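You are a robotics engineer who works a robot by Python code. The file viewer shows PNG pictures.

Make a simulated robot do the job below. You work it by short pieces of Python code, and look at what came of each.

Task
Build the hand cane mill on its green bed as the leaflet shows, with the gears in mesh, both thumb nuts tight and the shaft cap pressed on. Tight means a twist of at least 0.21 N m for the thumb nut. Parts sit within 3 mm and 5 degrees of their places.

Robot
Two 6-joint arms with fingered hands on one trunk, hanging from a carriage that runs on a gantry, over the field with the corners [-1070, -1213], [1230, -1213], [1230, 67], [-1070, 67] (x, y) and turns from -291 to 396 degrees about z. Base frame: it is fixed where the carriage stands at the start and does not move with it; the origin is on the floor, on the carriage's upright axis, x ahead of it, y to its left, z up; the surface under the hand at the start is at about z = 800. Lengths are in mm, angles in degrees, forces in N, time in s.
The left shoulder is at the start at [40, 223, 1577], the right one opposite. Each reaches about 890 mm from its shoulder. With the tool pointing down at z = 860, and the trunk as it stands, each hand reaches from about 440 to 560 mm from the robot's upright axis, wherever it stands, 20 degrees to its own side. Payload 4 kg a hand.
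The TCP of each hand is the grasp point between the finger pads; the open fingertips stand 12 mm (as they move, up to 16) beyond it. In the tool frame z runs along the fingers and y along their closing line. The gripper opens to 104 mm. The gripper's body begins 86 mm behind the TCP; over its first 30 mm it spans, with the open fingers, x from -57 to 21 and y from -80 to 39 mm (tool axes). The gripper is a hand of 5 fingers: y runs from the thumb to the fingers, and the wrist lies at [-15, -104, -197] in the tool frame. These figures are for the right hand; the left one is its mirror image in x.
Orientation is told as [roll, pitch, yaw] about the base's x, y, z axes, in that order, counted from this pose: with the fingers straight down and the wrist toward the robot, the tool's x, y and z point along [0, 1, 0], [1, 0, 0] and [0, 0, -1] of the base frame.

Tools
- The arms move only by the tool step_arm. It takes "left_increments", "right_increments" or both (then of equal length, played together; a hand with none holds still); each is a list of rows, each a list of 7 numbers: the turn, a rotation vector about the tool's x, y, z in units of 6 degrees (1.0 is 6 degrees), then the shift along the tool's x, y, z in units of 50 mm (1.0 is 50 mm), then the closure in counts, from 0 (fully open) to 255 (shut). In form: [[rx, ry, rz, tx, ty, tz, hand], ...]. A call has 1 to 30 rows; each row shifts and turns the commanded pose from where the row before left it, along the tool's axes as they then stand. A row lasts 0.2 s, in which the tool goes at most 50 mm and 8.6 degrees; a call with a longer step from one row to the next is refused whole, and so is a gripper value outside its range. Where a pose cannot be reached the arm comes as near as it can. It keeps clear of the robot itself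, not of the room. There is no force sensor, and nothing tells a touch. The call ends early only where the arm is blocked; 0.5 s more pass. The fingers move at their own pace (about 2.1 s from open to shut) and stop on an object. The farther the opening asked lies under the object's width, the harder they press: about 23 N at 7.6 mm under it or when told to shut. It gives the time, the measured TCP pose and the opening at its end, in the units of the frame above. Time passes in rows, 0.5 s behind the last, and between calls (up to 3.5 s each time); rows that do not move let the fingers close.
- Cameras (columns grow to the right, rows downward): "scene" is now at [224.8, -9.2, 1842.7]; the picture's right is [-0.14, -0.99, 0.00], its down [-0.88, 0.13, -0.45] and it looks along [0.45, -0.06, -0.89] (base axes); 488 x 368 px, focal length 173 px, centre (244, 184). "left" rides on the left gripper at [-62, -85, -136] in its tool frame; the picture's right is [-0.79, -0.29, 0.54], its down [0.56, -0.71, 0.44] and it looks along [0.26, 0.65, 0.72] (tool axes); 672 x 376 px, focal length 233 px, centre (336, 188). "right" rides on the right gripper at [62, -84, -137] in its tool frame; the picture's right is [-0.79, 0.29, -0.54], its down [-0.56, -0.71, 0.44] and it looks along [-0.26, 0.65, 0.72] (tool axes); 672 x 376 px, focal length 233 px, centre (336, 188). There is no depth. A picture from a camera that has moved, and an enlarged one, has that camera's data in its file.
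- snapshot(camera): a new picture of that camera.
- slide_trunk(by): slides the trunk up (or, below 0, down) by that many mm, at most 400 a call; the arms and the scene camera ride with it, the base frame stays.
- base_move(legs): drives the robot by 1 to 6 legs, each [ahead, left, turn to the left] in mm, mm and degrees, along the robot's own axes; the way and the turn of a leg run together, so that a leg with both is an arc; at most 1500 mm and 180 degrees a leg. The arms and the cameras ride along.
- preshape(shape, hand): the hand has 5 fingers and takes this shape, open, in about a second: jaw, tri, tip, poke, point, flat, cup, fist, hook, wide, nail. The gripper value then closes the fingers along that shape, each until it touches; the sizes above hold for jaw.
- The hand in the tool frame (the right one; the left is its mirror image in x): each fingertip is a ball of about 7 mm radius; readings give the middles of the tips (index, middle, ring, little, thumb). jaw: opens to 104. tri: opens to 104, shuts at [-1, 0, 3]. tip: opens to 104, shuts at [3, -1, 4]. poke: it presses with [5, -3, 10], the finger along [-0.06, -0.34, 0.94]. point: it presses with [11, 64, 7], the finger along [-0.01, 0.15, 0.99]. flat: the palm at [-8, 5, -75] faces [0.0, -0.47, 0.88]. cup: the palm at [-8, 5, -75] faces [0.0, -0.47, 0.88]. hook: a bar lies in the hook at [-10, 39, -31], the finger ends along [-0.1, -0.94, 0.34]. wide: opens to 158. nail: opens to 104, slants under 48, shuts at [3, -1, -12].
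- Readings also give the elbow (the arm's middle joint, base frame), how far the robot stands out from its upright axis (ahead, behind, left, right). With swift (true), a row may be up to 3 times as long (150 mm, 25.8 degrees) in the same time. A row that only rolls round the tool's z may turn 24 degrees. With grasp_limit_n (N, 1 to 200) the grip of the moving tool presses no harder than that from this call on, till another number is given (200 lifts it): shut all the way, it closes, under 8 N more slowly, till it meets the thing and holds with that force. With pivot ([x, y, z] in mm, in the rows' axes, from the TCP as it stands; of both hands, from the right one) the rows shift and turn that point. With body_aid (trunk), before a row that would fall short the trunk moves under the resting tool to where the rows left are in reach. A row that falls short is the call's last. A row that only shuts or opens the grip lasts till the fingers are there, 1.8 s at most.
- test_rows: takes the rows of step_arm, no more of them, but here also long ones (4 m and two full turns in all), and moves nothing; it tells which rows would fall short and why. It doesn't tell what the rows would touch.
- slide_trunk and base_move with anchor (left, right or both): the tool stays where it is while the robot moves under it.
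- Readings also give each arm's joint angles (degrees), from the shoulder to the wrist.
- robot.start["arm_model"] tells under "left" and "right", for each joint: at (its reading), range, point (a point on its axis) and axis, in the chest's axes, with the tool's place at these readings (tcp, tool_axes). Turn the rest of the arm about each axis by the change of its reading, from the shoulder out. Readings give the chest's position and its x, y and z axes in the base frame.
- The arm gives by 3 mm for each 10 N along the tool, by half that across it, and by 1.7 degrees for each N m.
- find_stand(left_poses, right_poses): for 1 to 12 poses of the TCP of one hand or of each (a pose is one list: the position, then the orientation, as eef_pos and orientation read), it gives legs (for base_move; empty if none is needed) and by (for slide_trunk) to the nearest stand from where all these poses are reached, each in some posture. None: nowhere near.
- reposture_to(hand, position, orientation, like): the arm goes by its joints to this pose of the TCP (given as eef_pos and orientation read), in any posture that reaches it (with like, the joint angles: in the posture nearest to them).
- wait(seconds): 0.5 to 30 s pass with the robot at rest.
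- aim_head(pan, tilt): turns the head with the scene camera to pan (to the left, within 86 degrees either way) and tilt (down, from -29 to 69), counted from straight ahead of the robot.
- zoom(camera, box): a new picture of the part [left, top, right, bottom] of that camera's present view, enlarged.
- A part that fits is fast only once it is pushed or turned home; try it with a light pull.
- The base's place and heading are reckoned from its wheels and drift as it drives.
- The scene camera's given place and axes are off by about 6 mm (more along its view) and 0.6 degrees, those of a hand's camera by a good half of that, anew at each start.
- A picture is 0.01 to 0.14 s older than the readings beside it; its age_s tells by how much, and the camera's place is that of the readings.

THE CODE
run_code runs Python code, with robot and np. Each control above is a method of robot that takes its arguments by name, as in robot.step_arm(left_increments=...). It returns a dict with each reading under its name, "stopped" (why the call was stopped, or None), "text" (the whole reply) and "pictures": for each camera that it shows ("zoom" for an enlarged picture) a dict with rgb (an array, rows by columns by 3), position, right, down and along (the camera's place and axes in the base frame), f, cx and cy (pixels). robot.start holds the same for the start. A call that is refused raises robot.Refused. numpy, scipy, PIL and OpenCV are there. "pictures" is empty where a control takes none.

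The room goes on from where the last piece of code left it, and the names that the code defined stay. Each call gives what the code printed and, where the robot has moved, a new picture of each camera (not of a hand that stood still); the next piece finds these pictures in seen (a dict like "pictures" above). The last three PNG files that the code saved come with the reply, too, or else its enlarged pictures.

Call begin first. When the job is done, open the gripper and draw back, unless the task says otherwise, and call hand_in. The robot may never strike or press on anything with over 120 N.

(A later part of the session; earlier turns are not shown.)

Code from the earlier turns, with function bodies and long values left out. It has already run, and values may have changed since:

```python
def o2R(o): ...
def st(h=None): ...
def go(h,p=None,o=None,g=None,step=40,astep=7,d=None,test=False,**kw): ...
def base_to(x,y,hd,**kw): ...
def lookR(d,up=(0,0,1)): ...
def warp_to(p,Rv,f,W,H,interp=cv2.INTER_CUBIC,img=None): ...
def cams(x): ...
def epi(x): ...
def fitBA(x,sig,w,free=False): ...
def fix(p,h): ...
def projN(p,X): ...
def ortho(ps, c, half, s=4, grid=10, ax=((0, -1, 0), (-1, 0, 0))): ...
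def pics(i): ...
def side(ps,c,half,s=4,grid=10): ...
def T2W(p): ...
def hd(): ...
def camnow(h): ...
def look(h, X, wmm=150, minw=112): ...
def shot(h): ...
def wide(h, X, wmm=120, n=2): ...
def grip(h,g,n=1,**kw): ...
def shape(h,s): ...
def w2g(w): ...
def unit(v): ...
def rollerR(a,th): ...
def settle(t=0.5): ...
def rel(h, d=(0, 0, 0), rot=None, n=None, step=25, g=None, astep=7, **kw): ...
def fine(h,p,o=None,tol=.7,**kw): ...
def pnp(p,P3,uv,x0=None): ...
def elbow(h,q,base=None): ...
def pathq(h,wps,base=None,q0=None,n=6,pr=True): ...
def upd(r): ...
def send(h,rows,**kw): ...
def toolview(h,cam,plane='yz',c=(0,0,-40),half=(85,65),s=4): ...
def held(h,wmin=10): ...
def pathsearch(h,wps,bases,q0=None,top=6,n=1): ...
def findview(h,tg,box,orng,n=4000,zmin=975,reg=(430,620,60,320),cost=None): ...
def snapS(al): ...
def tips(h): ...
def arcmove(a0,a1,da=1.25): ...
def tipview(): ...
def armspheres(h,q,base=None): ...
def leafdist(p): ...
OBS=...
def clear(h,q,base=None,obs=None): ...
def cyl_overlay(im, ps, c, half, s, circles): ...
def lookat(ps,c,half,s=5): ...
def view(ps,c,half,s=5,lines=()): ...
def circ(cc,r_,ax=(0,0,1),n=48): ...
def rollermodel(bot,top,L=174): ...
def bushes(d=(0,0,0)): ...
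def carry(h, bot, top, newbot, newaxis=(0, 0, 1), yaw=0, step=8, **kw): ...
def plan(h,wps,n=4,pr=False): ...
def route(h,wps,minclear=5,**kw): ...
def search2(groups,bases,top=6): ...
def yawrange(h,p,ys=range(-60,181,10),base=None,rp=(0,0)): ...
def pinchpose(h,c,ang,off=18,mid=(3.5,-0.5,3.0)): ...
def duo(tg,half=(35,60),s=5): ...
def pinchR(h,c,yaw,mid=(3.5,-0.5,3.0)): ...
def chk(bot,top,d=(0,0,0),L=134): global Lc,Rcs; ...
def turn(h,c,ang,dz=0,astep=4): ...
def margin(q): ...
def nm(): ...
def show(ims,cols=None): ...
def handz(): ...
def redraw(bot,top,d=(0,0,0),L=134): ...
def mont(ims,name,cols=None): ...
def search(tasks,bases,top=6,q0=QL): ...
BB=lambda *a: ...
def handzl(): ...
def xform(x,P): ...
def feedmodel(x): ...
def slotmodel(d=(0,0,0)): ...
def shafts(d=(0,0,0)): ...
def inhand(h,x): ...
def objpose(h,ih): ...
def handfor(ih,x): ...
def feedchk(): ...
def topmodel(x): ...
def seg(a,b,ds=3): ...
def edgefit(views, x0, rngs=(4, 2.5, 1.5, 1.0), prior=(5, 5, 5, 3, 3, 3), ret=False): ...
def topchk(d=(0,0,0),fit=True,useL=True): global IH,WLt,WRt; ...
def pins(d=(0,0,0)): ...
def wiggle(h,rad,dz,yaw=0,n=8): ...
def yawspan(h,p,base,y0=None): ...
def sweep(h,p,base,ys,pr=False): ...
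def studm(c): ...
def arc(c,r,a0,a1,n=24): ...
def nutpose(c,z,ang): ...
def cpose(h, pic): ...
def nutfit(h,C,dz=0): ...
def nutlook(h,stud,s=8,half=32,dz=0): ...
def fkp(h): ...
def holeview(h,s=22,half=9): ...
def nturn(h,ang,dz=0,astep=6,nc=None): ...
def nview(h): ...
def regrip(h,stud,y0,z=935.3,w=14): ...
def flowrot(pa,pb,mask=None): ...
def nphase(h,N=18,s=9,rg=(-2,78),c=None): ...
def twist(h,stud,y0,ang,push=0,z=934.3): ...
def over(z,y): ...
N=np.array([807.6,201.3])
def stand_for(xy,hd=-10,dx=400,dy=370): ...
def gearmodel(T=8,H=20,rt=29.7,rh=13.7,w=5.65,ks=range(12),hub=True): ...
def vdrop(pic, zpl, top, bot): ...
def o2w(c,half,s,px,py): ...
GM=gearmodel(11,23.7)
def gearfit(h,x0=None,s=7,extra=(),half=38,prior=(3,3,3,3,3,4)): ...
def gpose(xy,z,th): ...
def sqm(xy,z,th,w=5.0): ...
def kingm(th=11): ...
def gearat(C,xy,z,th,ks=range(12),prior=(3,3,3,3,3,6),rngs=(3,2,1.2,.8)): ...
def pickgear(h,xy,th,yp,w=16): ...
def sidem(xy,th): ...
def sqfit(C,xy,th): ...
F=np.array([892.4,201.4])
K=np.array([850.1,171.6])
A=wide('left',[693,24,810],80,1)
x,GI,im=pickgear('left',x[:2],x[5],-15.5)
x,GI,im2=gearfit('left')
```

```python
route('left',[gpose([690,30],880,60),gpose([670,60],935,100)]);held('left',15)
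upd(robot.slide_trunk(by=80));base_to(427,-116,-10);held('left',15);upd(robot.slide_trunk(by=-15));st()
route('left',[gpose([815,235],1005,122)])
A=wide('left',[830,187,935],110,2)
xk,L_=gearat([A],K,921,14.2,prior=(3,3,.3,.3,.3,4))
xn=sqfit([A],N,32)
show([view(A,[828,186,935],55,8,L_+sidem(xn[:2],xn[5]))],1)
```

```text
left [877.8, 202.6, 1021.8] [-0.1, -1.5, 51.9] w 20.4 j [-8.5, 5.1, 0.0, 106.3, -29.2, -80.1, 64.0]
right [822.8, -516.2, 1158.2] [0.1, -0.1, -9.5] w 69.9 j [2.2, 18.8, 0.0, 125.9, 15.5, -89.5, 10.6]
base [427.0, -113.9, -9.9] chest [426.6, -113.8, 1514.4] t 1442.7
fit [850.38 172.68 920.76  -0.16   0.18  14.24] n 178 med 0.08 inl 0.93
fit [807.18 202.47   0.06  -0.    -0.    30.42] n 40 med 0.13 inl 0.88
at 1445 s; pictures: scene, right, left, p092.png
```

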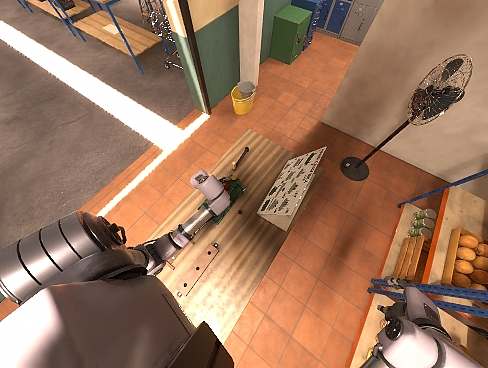

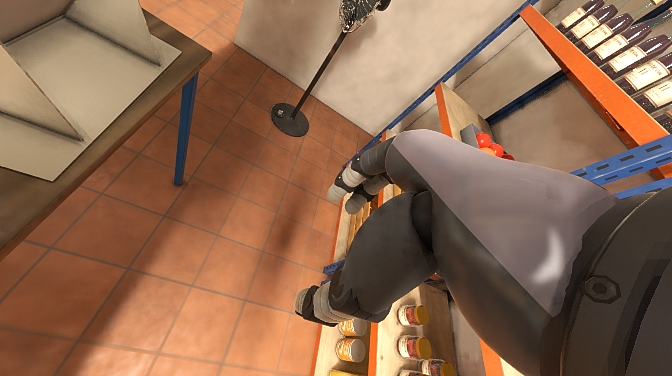

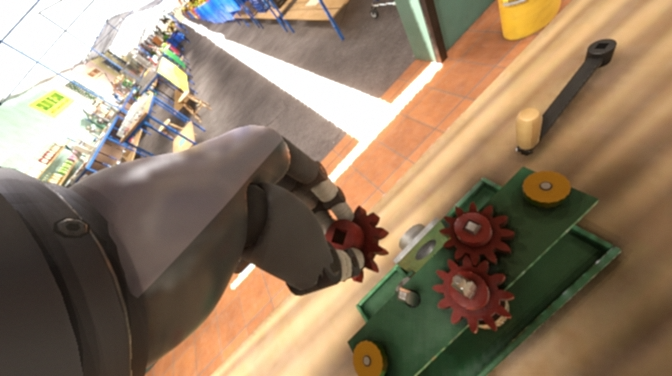

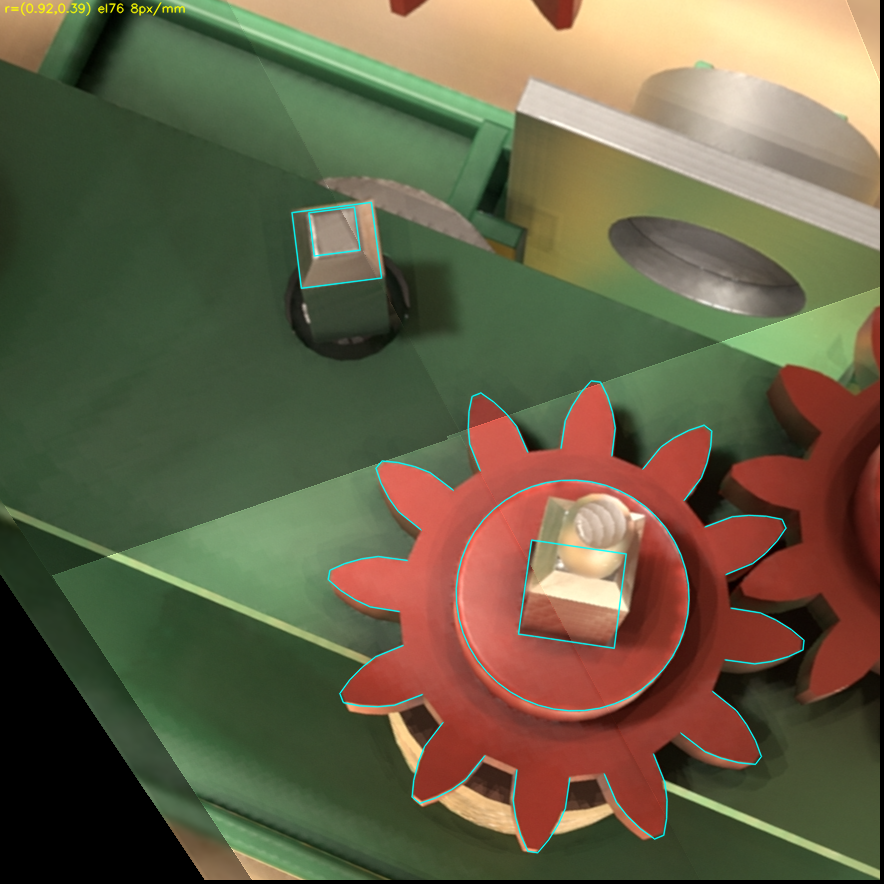

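```python
N=np.array([807.5,201.8]);K=np.array([850.2,172.0])
x,GI,im=gearfit('left')
route('left',[gpose([800,208],995,121),gpose(N,975,121)]);go('left',*gpose(N,953,121),step=8);settle();go('left',*gpose(N,952,121));settle();st('left')
KL=[xform(np.array([*K,921,0,0,14.2]),l) for l in GM[:12]]
x,GI,im=gearfit('left',extra=KL+[sqm(N,921,31)],half=65,s=7);show([im],1)
A=wide('left',[*K,935],80,1);xk,L_=gearat([A],K,921,14.2,prior=(3,3,.3,.3,.3,4))
```

```text
fit [ 814.51  235.28 1006.23   -0.37   -1.05  121.87] n 88 med 0.05 inl 0.92
  gear at [ 814.5  235.3 1006.2] ang 121.9 axis [-0.01 -0.01  1.  ] | in hand [ 1.3  1.  24. ] [ 0.01  0.01 -1.  ]
left [808.1, 200.8, 977.0] [0.4, -0.9, 73.8] w 20.7 j [-14.0, -0.6, 0.0, 102.4, -38.4, -85.1, 85.7]
fit [804.3  200.67 955.64   0.17   0.35 121.88] n 89 med 0.06 inl 0.93
  gear at [804.3 200.7 955.6] ang 121.9 axis [0.01 0.   1.  ] | in hand [ 1.1  0.4 23.4] [ 0.01  0.02 -1.  ]
fit [848.33 171.44 921.1    0.11  -0.01  14.25] n 180 med 0.07 inl 0.92
at 1450 s; pictures: scene, left, p093.png
```

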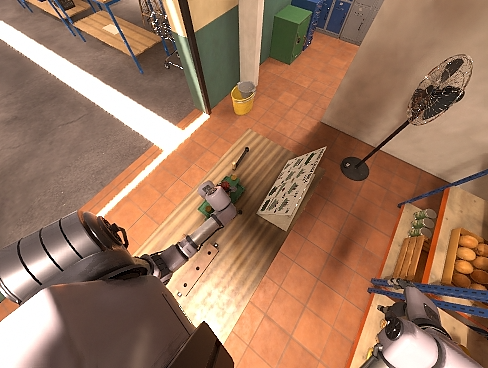

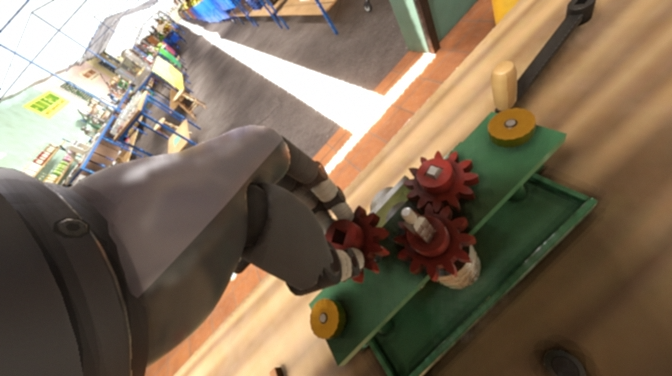

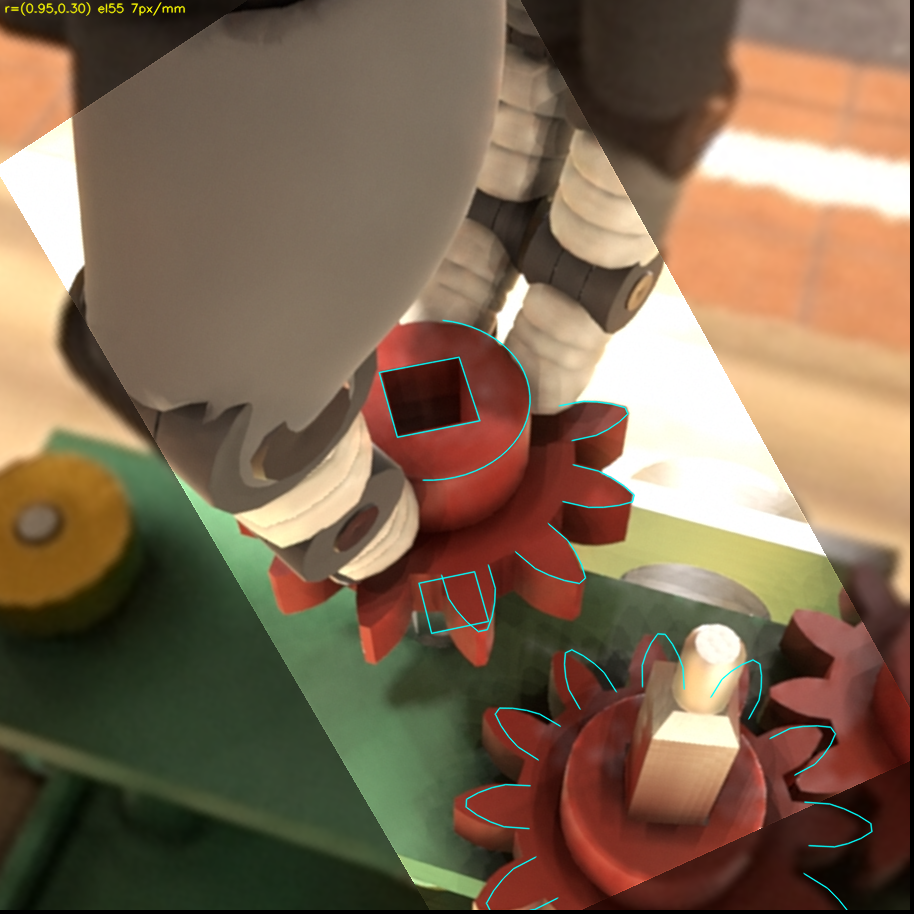

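```python
ims=[]
rel('left',(1.2,0.5,-3),n=1)
for dz in (8,5,3):
    rel('left',(0,0,-dz),step=3);settle();st('left');x,ih,im=gearfit('left',s=5,half=48);ims.append(im)
    if ih[0][2]<GI[0][2]-2.0 or np.hypot(*(ih[1][:2,2]-GI[1][:2,2]))>.06: print('shifted');break
A=wide('left',[*K,935],80,1);xk,L_=gearat([A],K,921,14.2,prior=(3,3,.3,.3,.3,4))
show(ims,4)
```

```text
left [809.1, 200.5, 965.3] [0.3, -1.0, 73.8] w 20.7 j [-13.7, -0.4, 0.0, 100.1, -38.4, -83.6, 87.0]
fit [807.23 200.8  943.28  -0.31   0.24 121.77] n 88 med 0.08 inl 0.94
  gear at [807.2 200.8 943.3] ang 121.8 axis [-0.    0.01  1.  ] | in hand [ 1.   0.4 23.4] [ 0.01  0.02 -1.  ]
left [809.1, 200.2, 960.4] [0.4, -1.0, 73.8] w 20.7 j [-13.7, -0.3, 0.0, 99.2, -38.3, -82.9, 87.5]
fit [806.69 201.84 938.86  -0.66   0.55 121.7 ] n 88 med 0.06 inl 0.91
  gear at [806.7 201.8 938.9] ang 121.7 axis [-0.    0.01  1.  ] | in hand [ 1.1  0.4 23.6] [ 0.02  0.03 -1.  ]
left [808.6, 200.4, 958.3] [0.4, -1.0, 73.8] w 20.7 j [-13.7, -0.4, 0.0, 98.7, -38.5, -82.4, 87.9]
fit [806.24 201.73 936.3   -0.48   0.49 121.69] n 89 med 0.05 inl 0.93
  gear at [806.2 201.7 936.3] ang 121.7 axis [-0.    0.01  1.  ] | in hand [ 1.1  0.4 23.4] [ 0.01  0.02 -1.  ]
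fit [849.13 171.79 920.84   0.02   0.1   14.1 ] n 175 med 0.09 inl 0.88
at 1454 s; pictures: scene, left, p094.png
```

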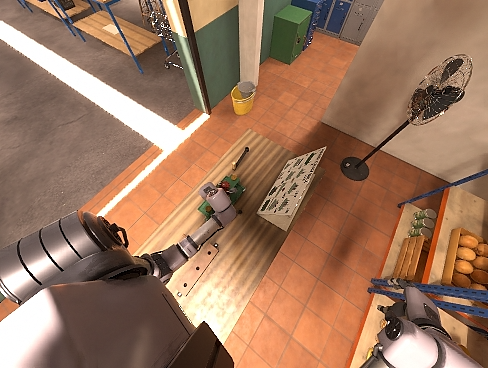

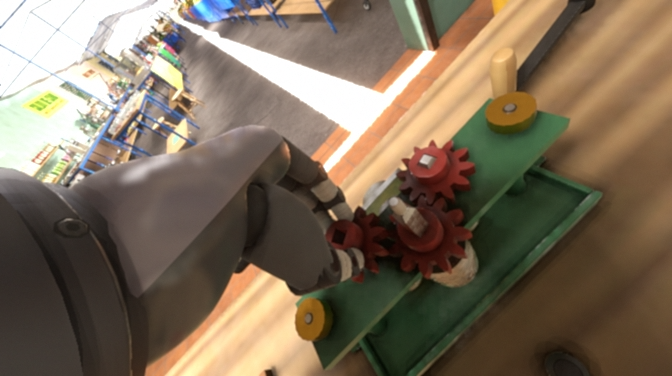

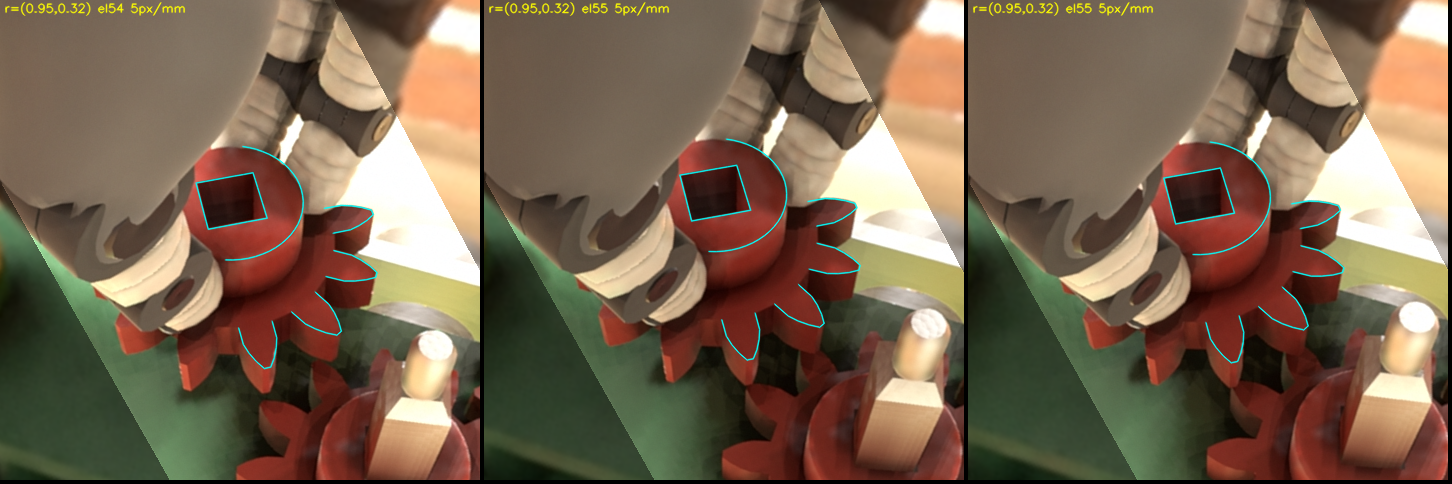

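```python
GI=ih;NC=np.array([1.1,0.4,3.0])
nturn('left',-44,-0.5,astep=3);nturn('left',3.5,0,astep=2)
x,ih,im=gearfit('left',s=7,half=55)
A=wide('left',[*K,935],80,1);xk,L_=gearat([A],K,921,14.2,prior=(3,3,.3,.3,.3,4))
show([im],1)
```

```text
left [809.0, 198.2, 957.3] [0.1, -1.0, 29.7] w 13.0 j [-25.4, 8.2, 0.0, 108.1, -22.2, -56.5, 53.1]
  tips [-6.9, 14.0, 4.6] [10.1, 15.7, 4.5] [-1.2, -15.4, 2.3] w 13.0
left [807.6, 198.7, 959.6] [0.0, -0.9, 33.1] w 12.5 j [-24.7, 7.2, 0.0, 107.6, -24.3, -58.1, 55.9]
  tips [-6.9, 14.0, 4.6] [10.1, 15.7, 4.5] [-1.2, -16.9, 3.9] w 12.5
fit [810.18 201.37 937.84   1.51  -1.26  79.97] n 84 med 0.27 inl 0.67
  gear at [810.2 201.4 937.8] ang 80.0 axis [-0.   -0.03  1.  ] | in hand [ 0.3  1.4 22.2] [-0.02 -0.   -1.  ]
fit [849.39 172.75 920.75  -0.11   0.18  14.12] n 162 med 0.07 inl 0.87
at 1459 s; pictures: scene, left, p095.png
```

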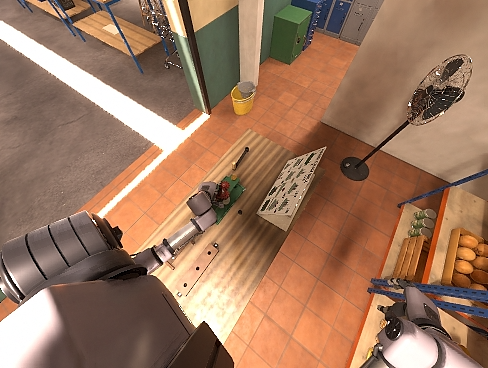

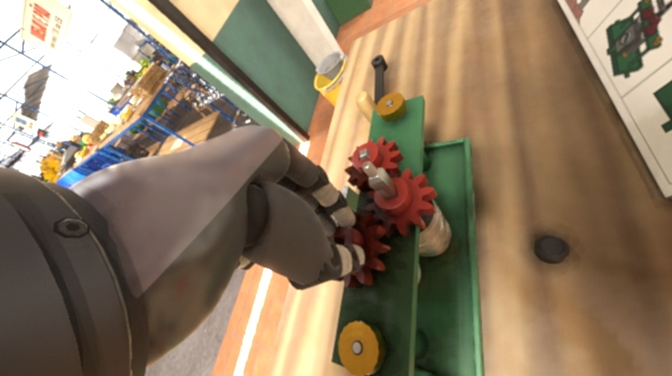

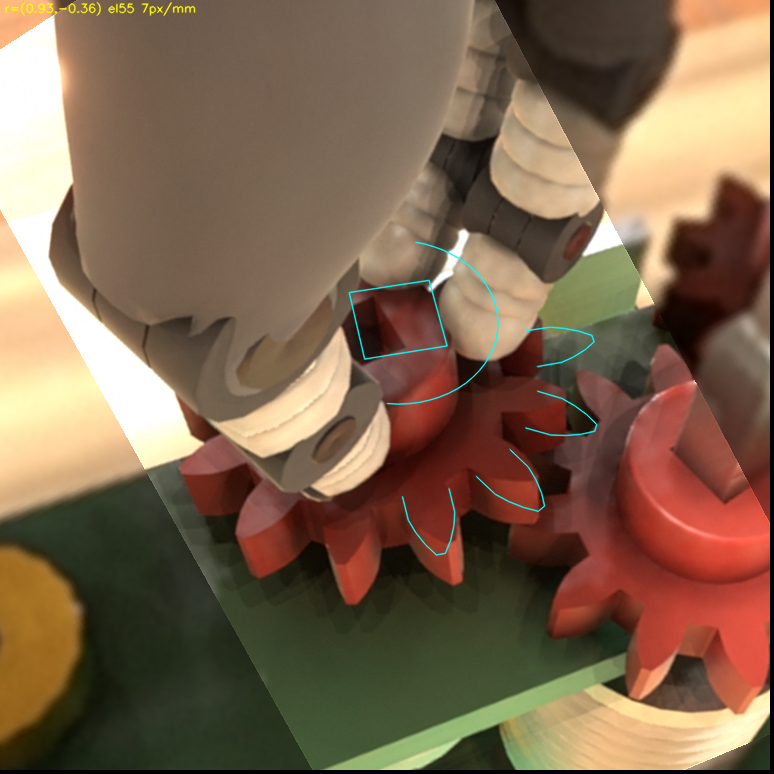

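```python
rel('left',(0,0,6),n=2);grip('left',w2g(48),3);rel('left',(0,0,50),step=15);settle();st('left')
A=wide('left',[828,190,935],110,2)
route('left',[([800,215,1020],[0,0,-30]),([800,215,1020],[0,0,-90])])
B=wide('left',[828,190,935],110,2)
show([view(A,[820,195,935],50,8),view(B,[820,195,935],50,8)],2)
```

```text
left [807.5, 199.8, 1015.0] [0.0, -0.9, 33.1] w 44.7 j [-25.6, 8.7, 0.0, 118.7, -21.2, -67.8, 52.2]
at 1469 s; pictures: scene, left, p096.png
```

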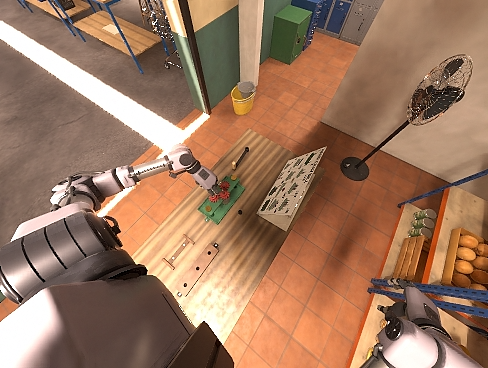

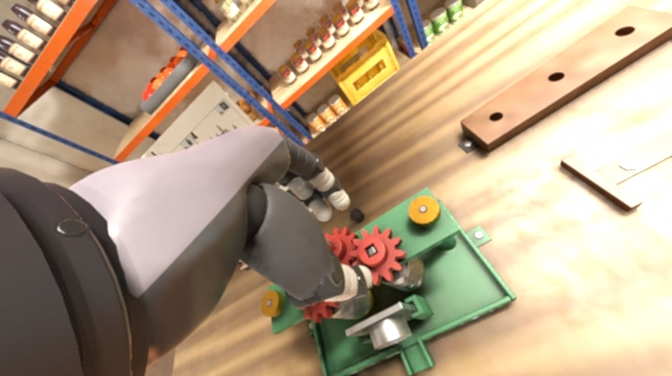

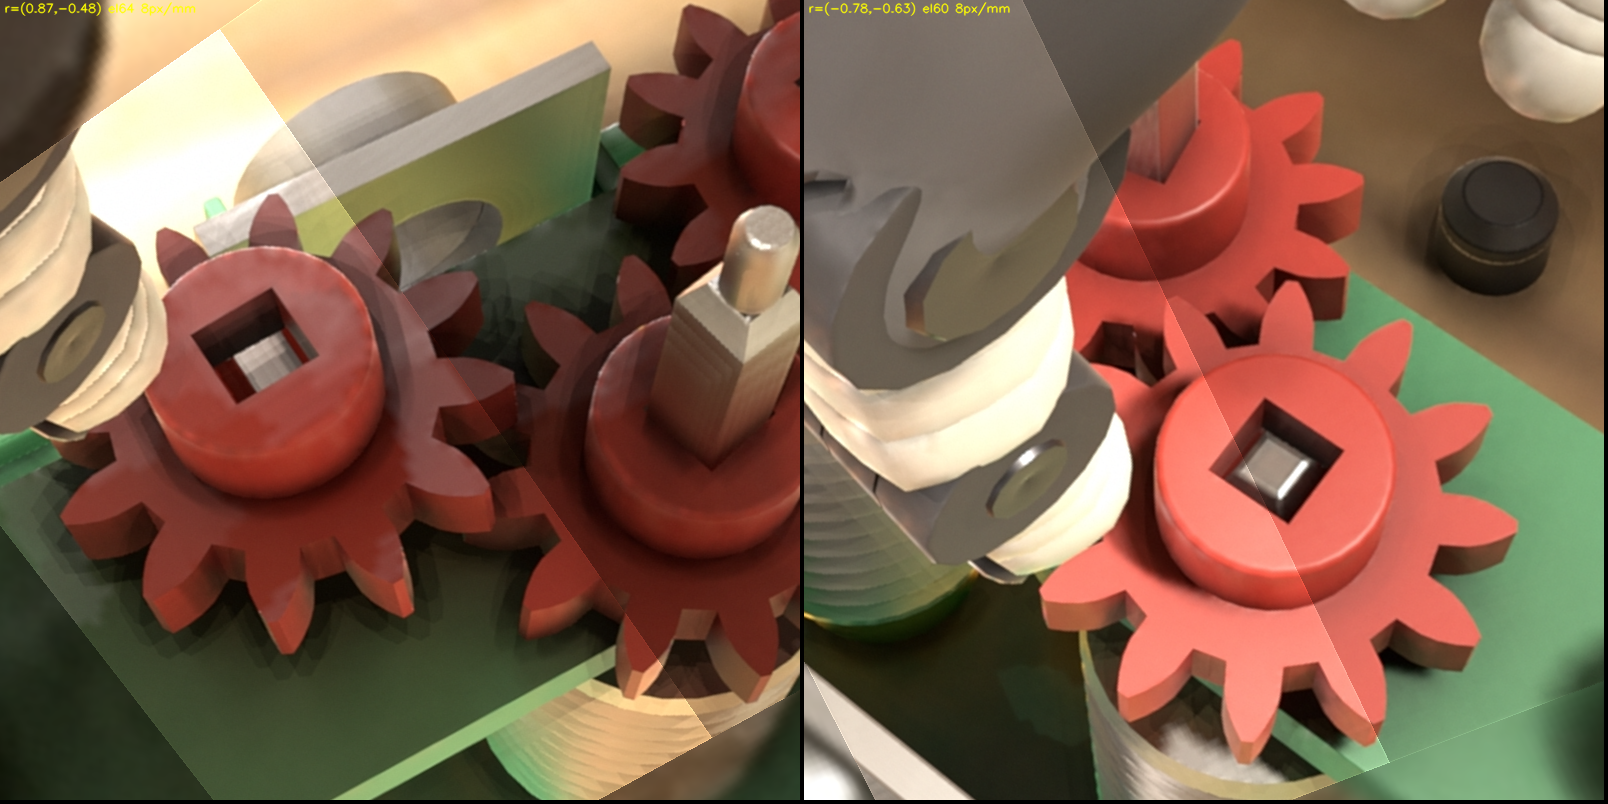

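```python
best=[]
for th in (-6,0,6):
    x,L_=gearat([A,B],[807.5,201.8],929,th,prior=(3,3,4,8,8,8),rngs=(4,3,2,1.2,.8));best.append((x,L_))
x,L_=best[1]
xk,L1=gearat([A],K,921,14.2,prior=(3,3,.3,.3,.3,4))
show([view(A,[820,195,935],50,8,L_+L1),view(B,[820,195,935],50,8,L_+L1)],2)
```

```text
fit [810.06 200.4  927.63  -5.54 -13.7   -2.98] n 287 med 0.34 inl 0.58
fit [806.91 201.13 926.91  -4.54  -5.03   2.59] n 303 med 0.14 inl 0.74
fit [806.9  201.13 926.9   -4.57  -4.97   2.62] n 302 med 0.12 inl 0.75
fit [849.18 171.69 920.96  -0.19   0.23  14.08] n 162 med 0.08 inl 0.83
at 1469 s; pictures: p097.png
```

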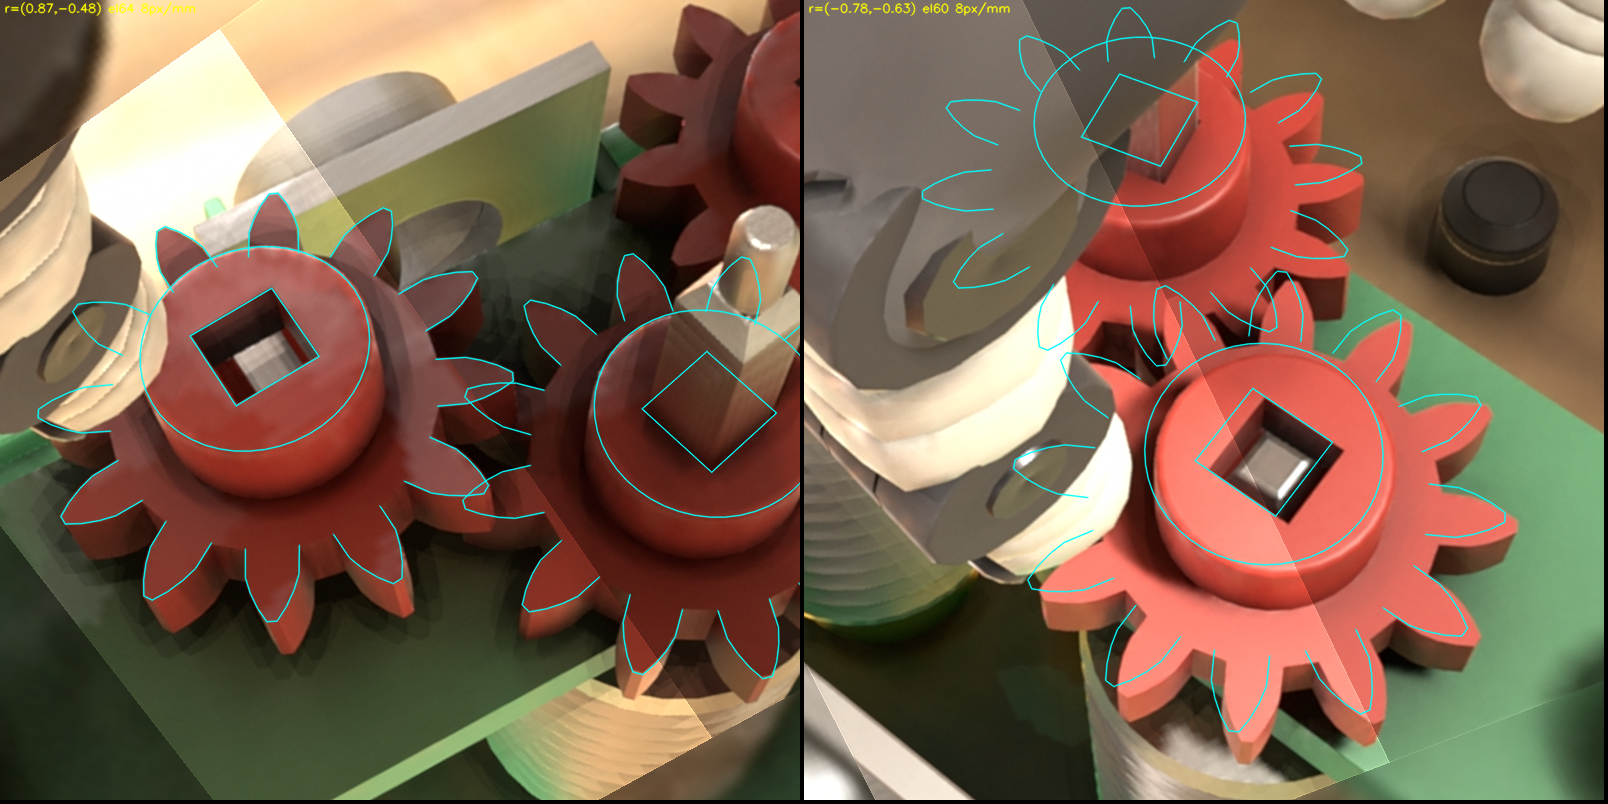

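```python
R_=o2R([0,0,58]);pg=np.array([806.3,202.3,950.5])-R_@np.array([1,0.8,0])
route('left',[([800,210,1015],[0,0,-20]),([800,208,1010],[0,0,58]),(pg+[0,0,20],R_)]);go('left',pg+[0,0,4],R_,step=8);settle();go('left',pg,R_);settle();st('left')
grip('left',w2g(34),1);grip('left',w2g(28),2);tips('left');grip('left',w2g(20),3);settle();tips('left');st('left')
x,ih,im=gearfit('left',np.array([807,201.3,927.5,-2,-2,2.6]),s=7,half=50,prior=(3,3,3,5,5,4));show([im],1)
```

```text
left [807.2, 199.7, 950.6] [0.1, 0.5, 57.8] w 44.7 j [-18.4, 2.0, 0.0, 101.8, -33.7, -71.8, 75.9]
  tips [-7.1, 19.0, 3.2] [10.5, 20.0, 3.6] [0.3, -17.0, 2.5] w 26.1
  tips [-6.5, 18.8, 3.7] [10.3, 18.8, 2.7] [0.3, -17.0, 2.5] w 23.0
left [807.1, 199.4, 950.9] [0.1, 0.5, 57.8] w 23.0 j [-18.5, 2.0, 0.0, 101.9, -33.7, -71.9, 75.9]
fit [805.78 200.58 926.32  -5.8   -4.32   2.69] n 90 med 0.06 inl 0.97
  gear at [805.8 200.6 926.3] ang 2.9 axis [-0.08  0.1   0.99] | in hand [-0.6  1.1 24.3] [ 0.12  0.03 -0.99]
at 1483 s; pictures: scene, left, p098.png
```

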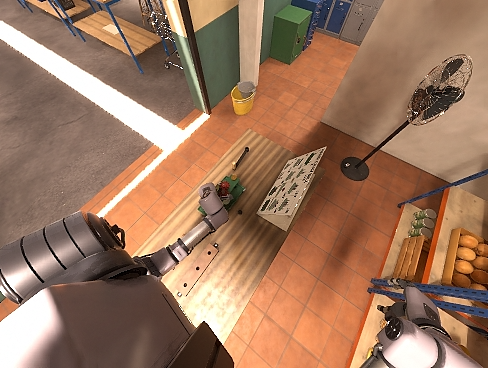

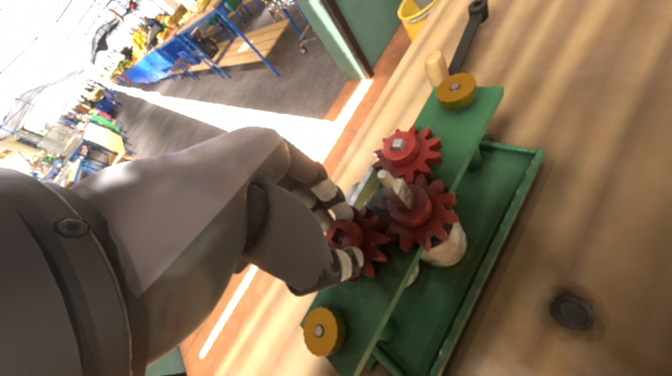

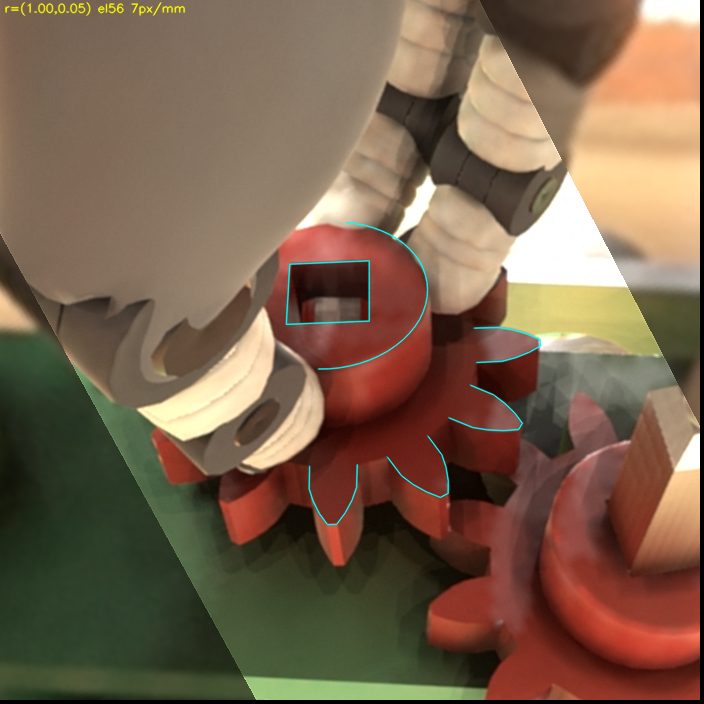

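```python
GI=ih;NC=np.array([1.2,1.2,3.0]);ims=[]
for a in (-6,-6):
    nturn('left',a,-0.5,astep=2);x,GI,im=gearfit('left',s=7,half=45,prior=(3,3,3,5,5,5));ims.append(im)
A=wide('left',[*K,935],80,1);xk,L_=gearat([A],K,921,14.2,prior=(3,3,.3,.3,.3,4))
show(ims,2)
```

```text
left [805.5, 199.8, 951.2] [0.2, 0.4, 52.1] w 22.9 j [-20.0, 2.9, 0.0, 102.9, -32.1, -68.3, 71.6]
  tips [-6.5, 18.8, 3.7] [10.3, 18.8, 2.7] [-1.2, -17.5, 1.6] w 22.9
fit [806.14 199.94 926.86  -4.09  -2.96  -0.19] n 90 med 0.08 inl 0.91
  gear at [806.1 199.9 926.9] ang -0.1 axis [-0.05  0.07  1.  ] | in hand [-0.3  1.4 24.1] [ 0.09  0.02 -1.  ]
left [806.9, 199.8, 950.1] [0.1, 0.2, 46.2] w 21.3 j [-21.5, 4.3, 0.0, 103.9, -29.7, -64.8, 66.9]
  tips [-7.3, 16.5, 4.5] [10.2, 16.8, 3.2] [-0.5, -14.7, 1.5] w 21.3
fit [805.44 201.43 925.07  -2.11   0.27  -3.75] n 88 med 0.1 inl 0.83
  gear at [805.4 201.4 925.1] ang -3.8 axis [0.01 0.04 1.  ] | in hand [ 0.5  1.3 24.8] [ 0.03  0.02 -1.  ]
fit [848.52 171.38 920.34  -0.35   0.2   13.36] n 167 med 0.06 inl 0.88
at 1486 s; pictures: scene, left, p099.png
```

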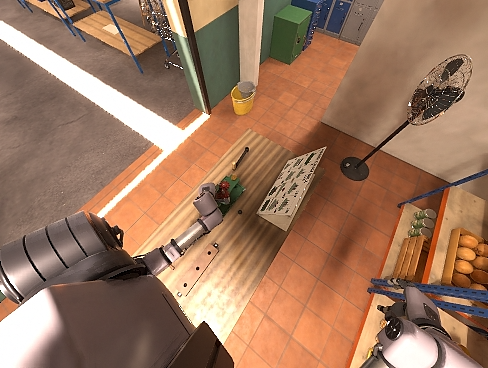

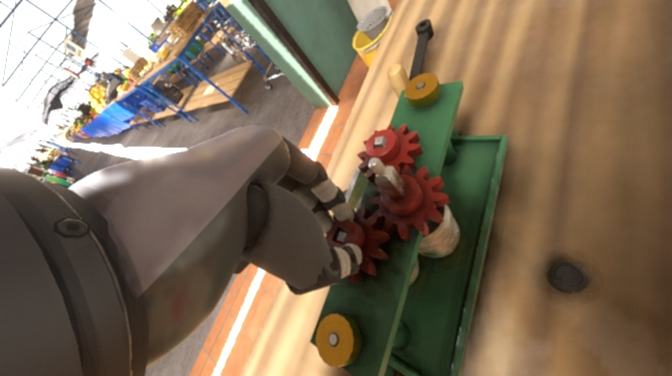

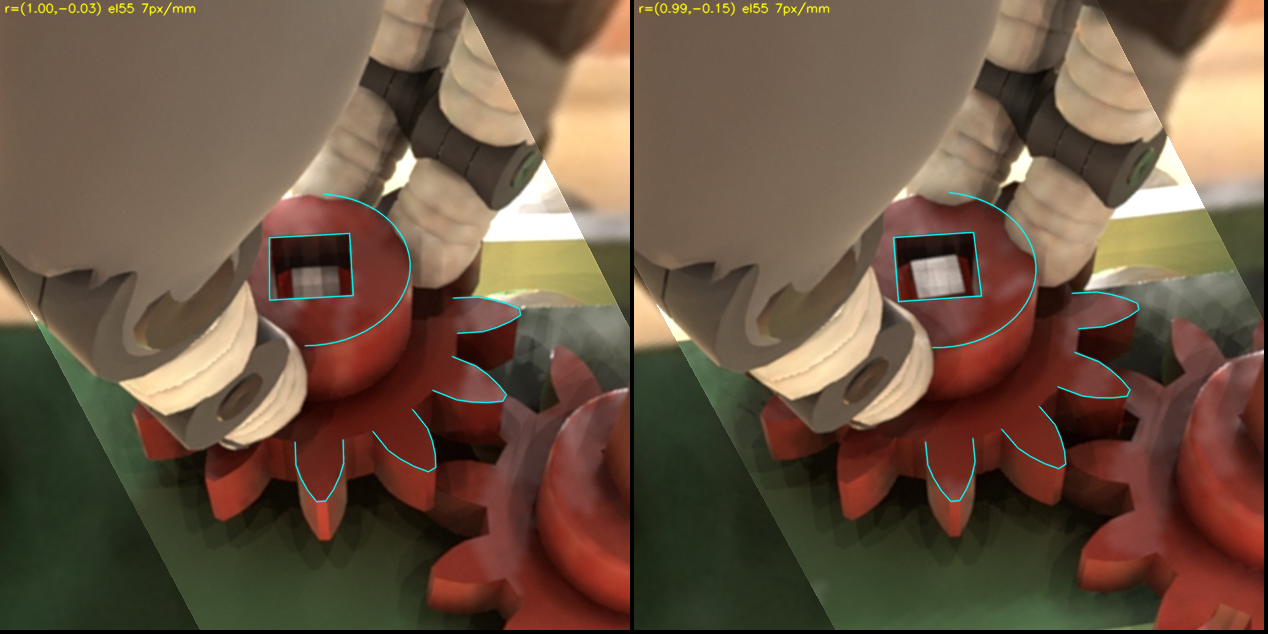

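```python
ims=[]
for a,dz in ((-3,-2.5),(-1,-2.5)):
    nturn('left',a,dz,astep=1);x,GI,im=gearfit('left',s=7,half=45,prior=(3,3,3,5,5,5));ims.append(im)
grip('left',w2g(44),2);rel('left',(0,0,25),step=10);rel('left',(-5,10,45),step=15);settle();st('left')
A=wide('left',[850,187,935],150,3)
xk,L1=gearat([A],K,921,13.5,prior=(3,3,2,2,2,4));xf,L2=gearat([A],F,921,10.5,prior=(3,3,2,2,2,4));xn,L3=gearat([A],N,921,-6,prior=(3,3,2,2,2,4))
show(ims,2);show([view(A,[850,187,935],80,6,L1+L2+L3)],1)
```

```text
left [805.2, 199.7, 946.6] [0.2, 0.5, 42.9] w 20.5 j [-22.3, 5.0, 0.0, 104.0, -28.4, -62.5, 64.4]
  tips [-7.3, 16.5, 4.5] [9.7, 18.3, 3.8] [0.1, -17.0, 2.4] w 20.5
fit [804.42 196.71 922.26  -3.01  -0.59  -2.82] n 88 med 0.1 inl 0.86
  gear at [804.4 196.7 922.3] ang -2.8 axis [-0.01  0.05  1.  ] | in hand [-1.8 -1.2 25.8] [ 0.05  0.02 -1.  ]
left [806.4, 201.0, 944.8] [0.2, 0.4, 41.9] w 19.2 j [-22.4, 5.2, 0.0, 103.7, -28.1, -61.6, 63.8]
  tips [-7.3, 16.5, 4.5] [9.7, 17.6, 4.5] [-0.2, -16.7, 2.7] w 19.2
fit [806.13 200.65 920.78  -2.06  -0.07  -3.87] n 88 med 0.12 inl 0.85
  gear at [806.1 200.6 920.8] ang -3.9 axis [0.   0.04 1.  ] | in hand [-0.7  0.4 25.4] [ 0.03  0.02 -1.  ]
left [801.8, 209.3, 1014.6] [0.2, 0.4, 41.8] w 42.7 j [-24.5, 8.9, 0.0, 118.0, -23.1, -73.3, 59.7]
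fit [849.83 171.71 920.19  -0.45   0.25  13.44] n 174 med 0.06 inl 0.86
fit [891.66 201.78 919.9   -0.29   0.08  10.49] n 179 med 0.05 inl 0.96
fit [806.6  200.79 920.1   -0.48   0.09  -3.98] n 180 med 0.05 inl 0.92
at 1493 s; pictures: scene, left, p100.png, p101.png
```

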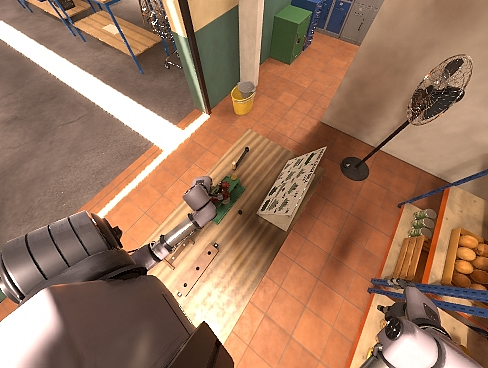

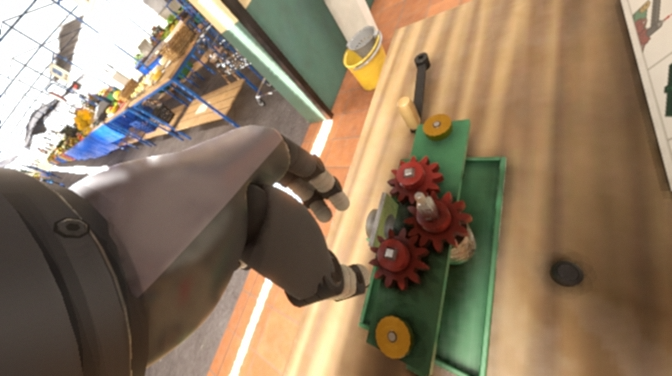

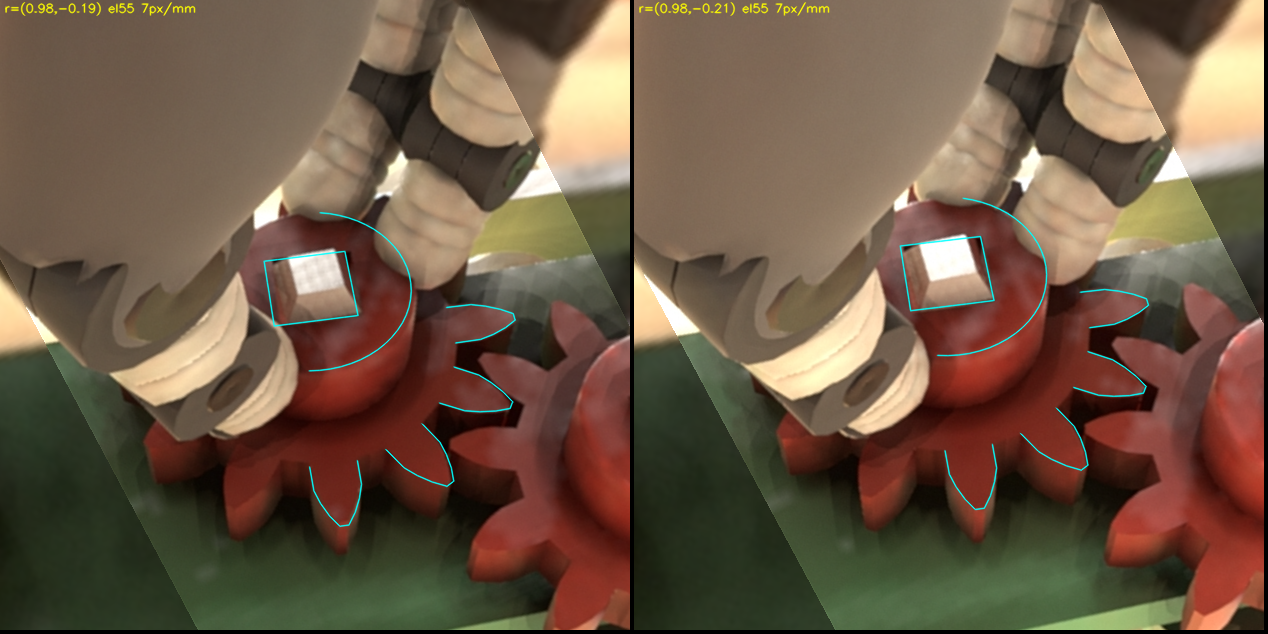

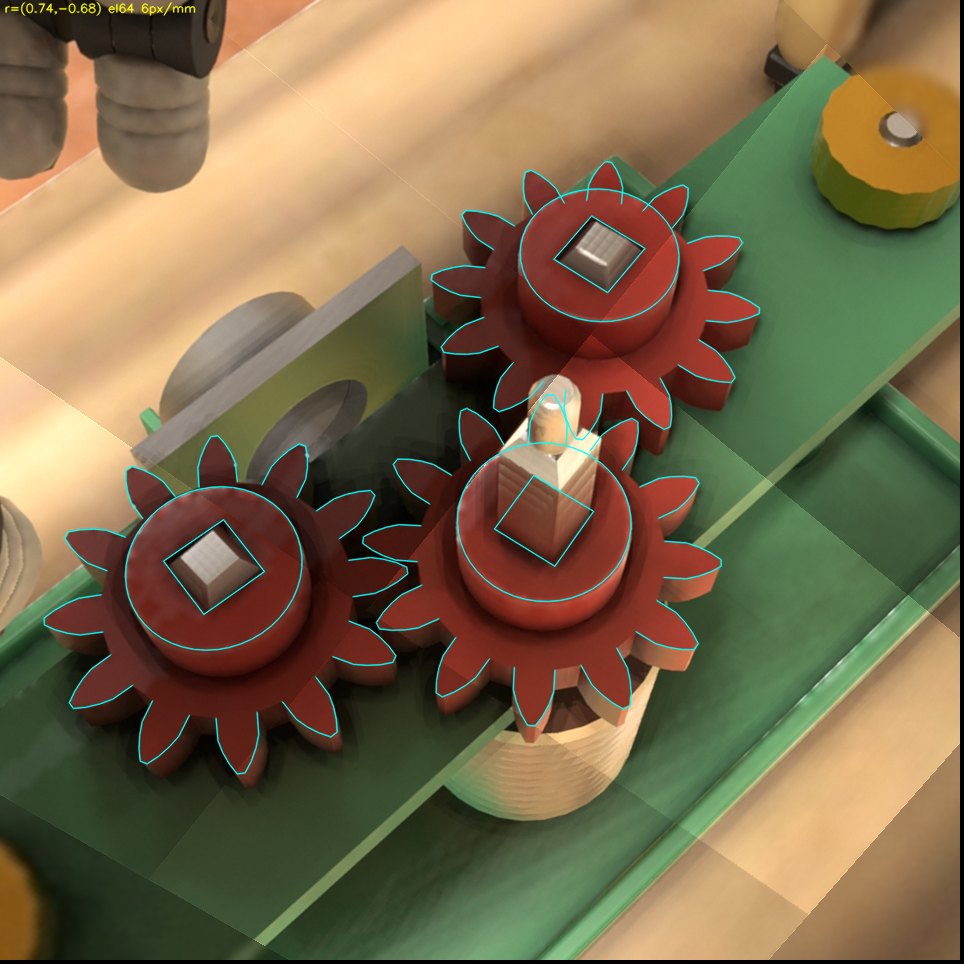

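```python
OBS.update({'gears':((850,190),75,945)})
route('left',[([880,220,1040],[0,0,0])])
base_to(660,-10,-12);upd(robot.slide_trunk(by=-60));st()
route('left',[([1200,300,940],[0,0,-10])])
A=wide('left',[1145,275,815],230,3)
route('left',[([1180,285,940],[0,0,-60]),([1180,285,940],[0,0,-95])])
B=wide('left',[1145,275,815],230,3)
show([ortho(A,[1145,275,815],(45,115),4,10),ortho(B,[1145,275,815],(45,115),4,10)],2)
show([view(A,[1145,275,830],(130,90),4),view(B,[1145,275,830],(130,90),4)],1)
```

```text
left [1126.2, 314.6, 980.4] [-0.3, -0.2, -1.6] w 42.7 j [-21.1, 32.7, 0.0, 117.3, 13.4, -58.7, 28.9]
right [1046.0, -421.8, 1098.7] [0.0, -0.1, -11.4] w 69.9 j [2.3, 18.8, 0.0, 126.1, 15.5, -89.7, 10.6]
base [662.0, -2.8, -11.6] chest [663.6, -7.3, 1453.1] t 1498.9
at 1505 s; pictures: scene, right, left, p102.png, p103.png
```

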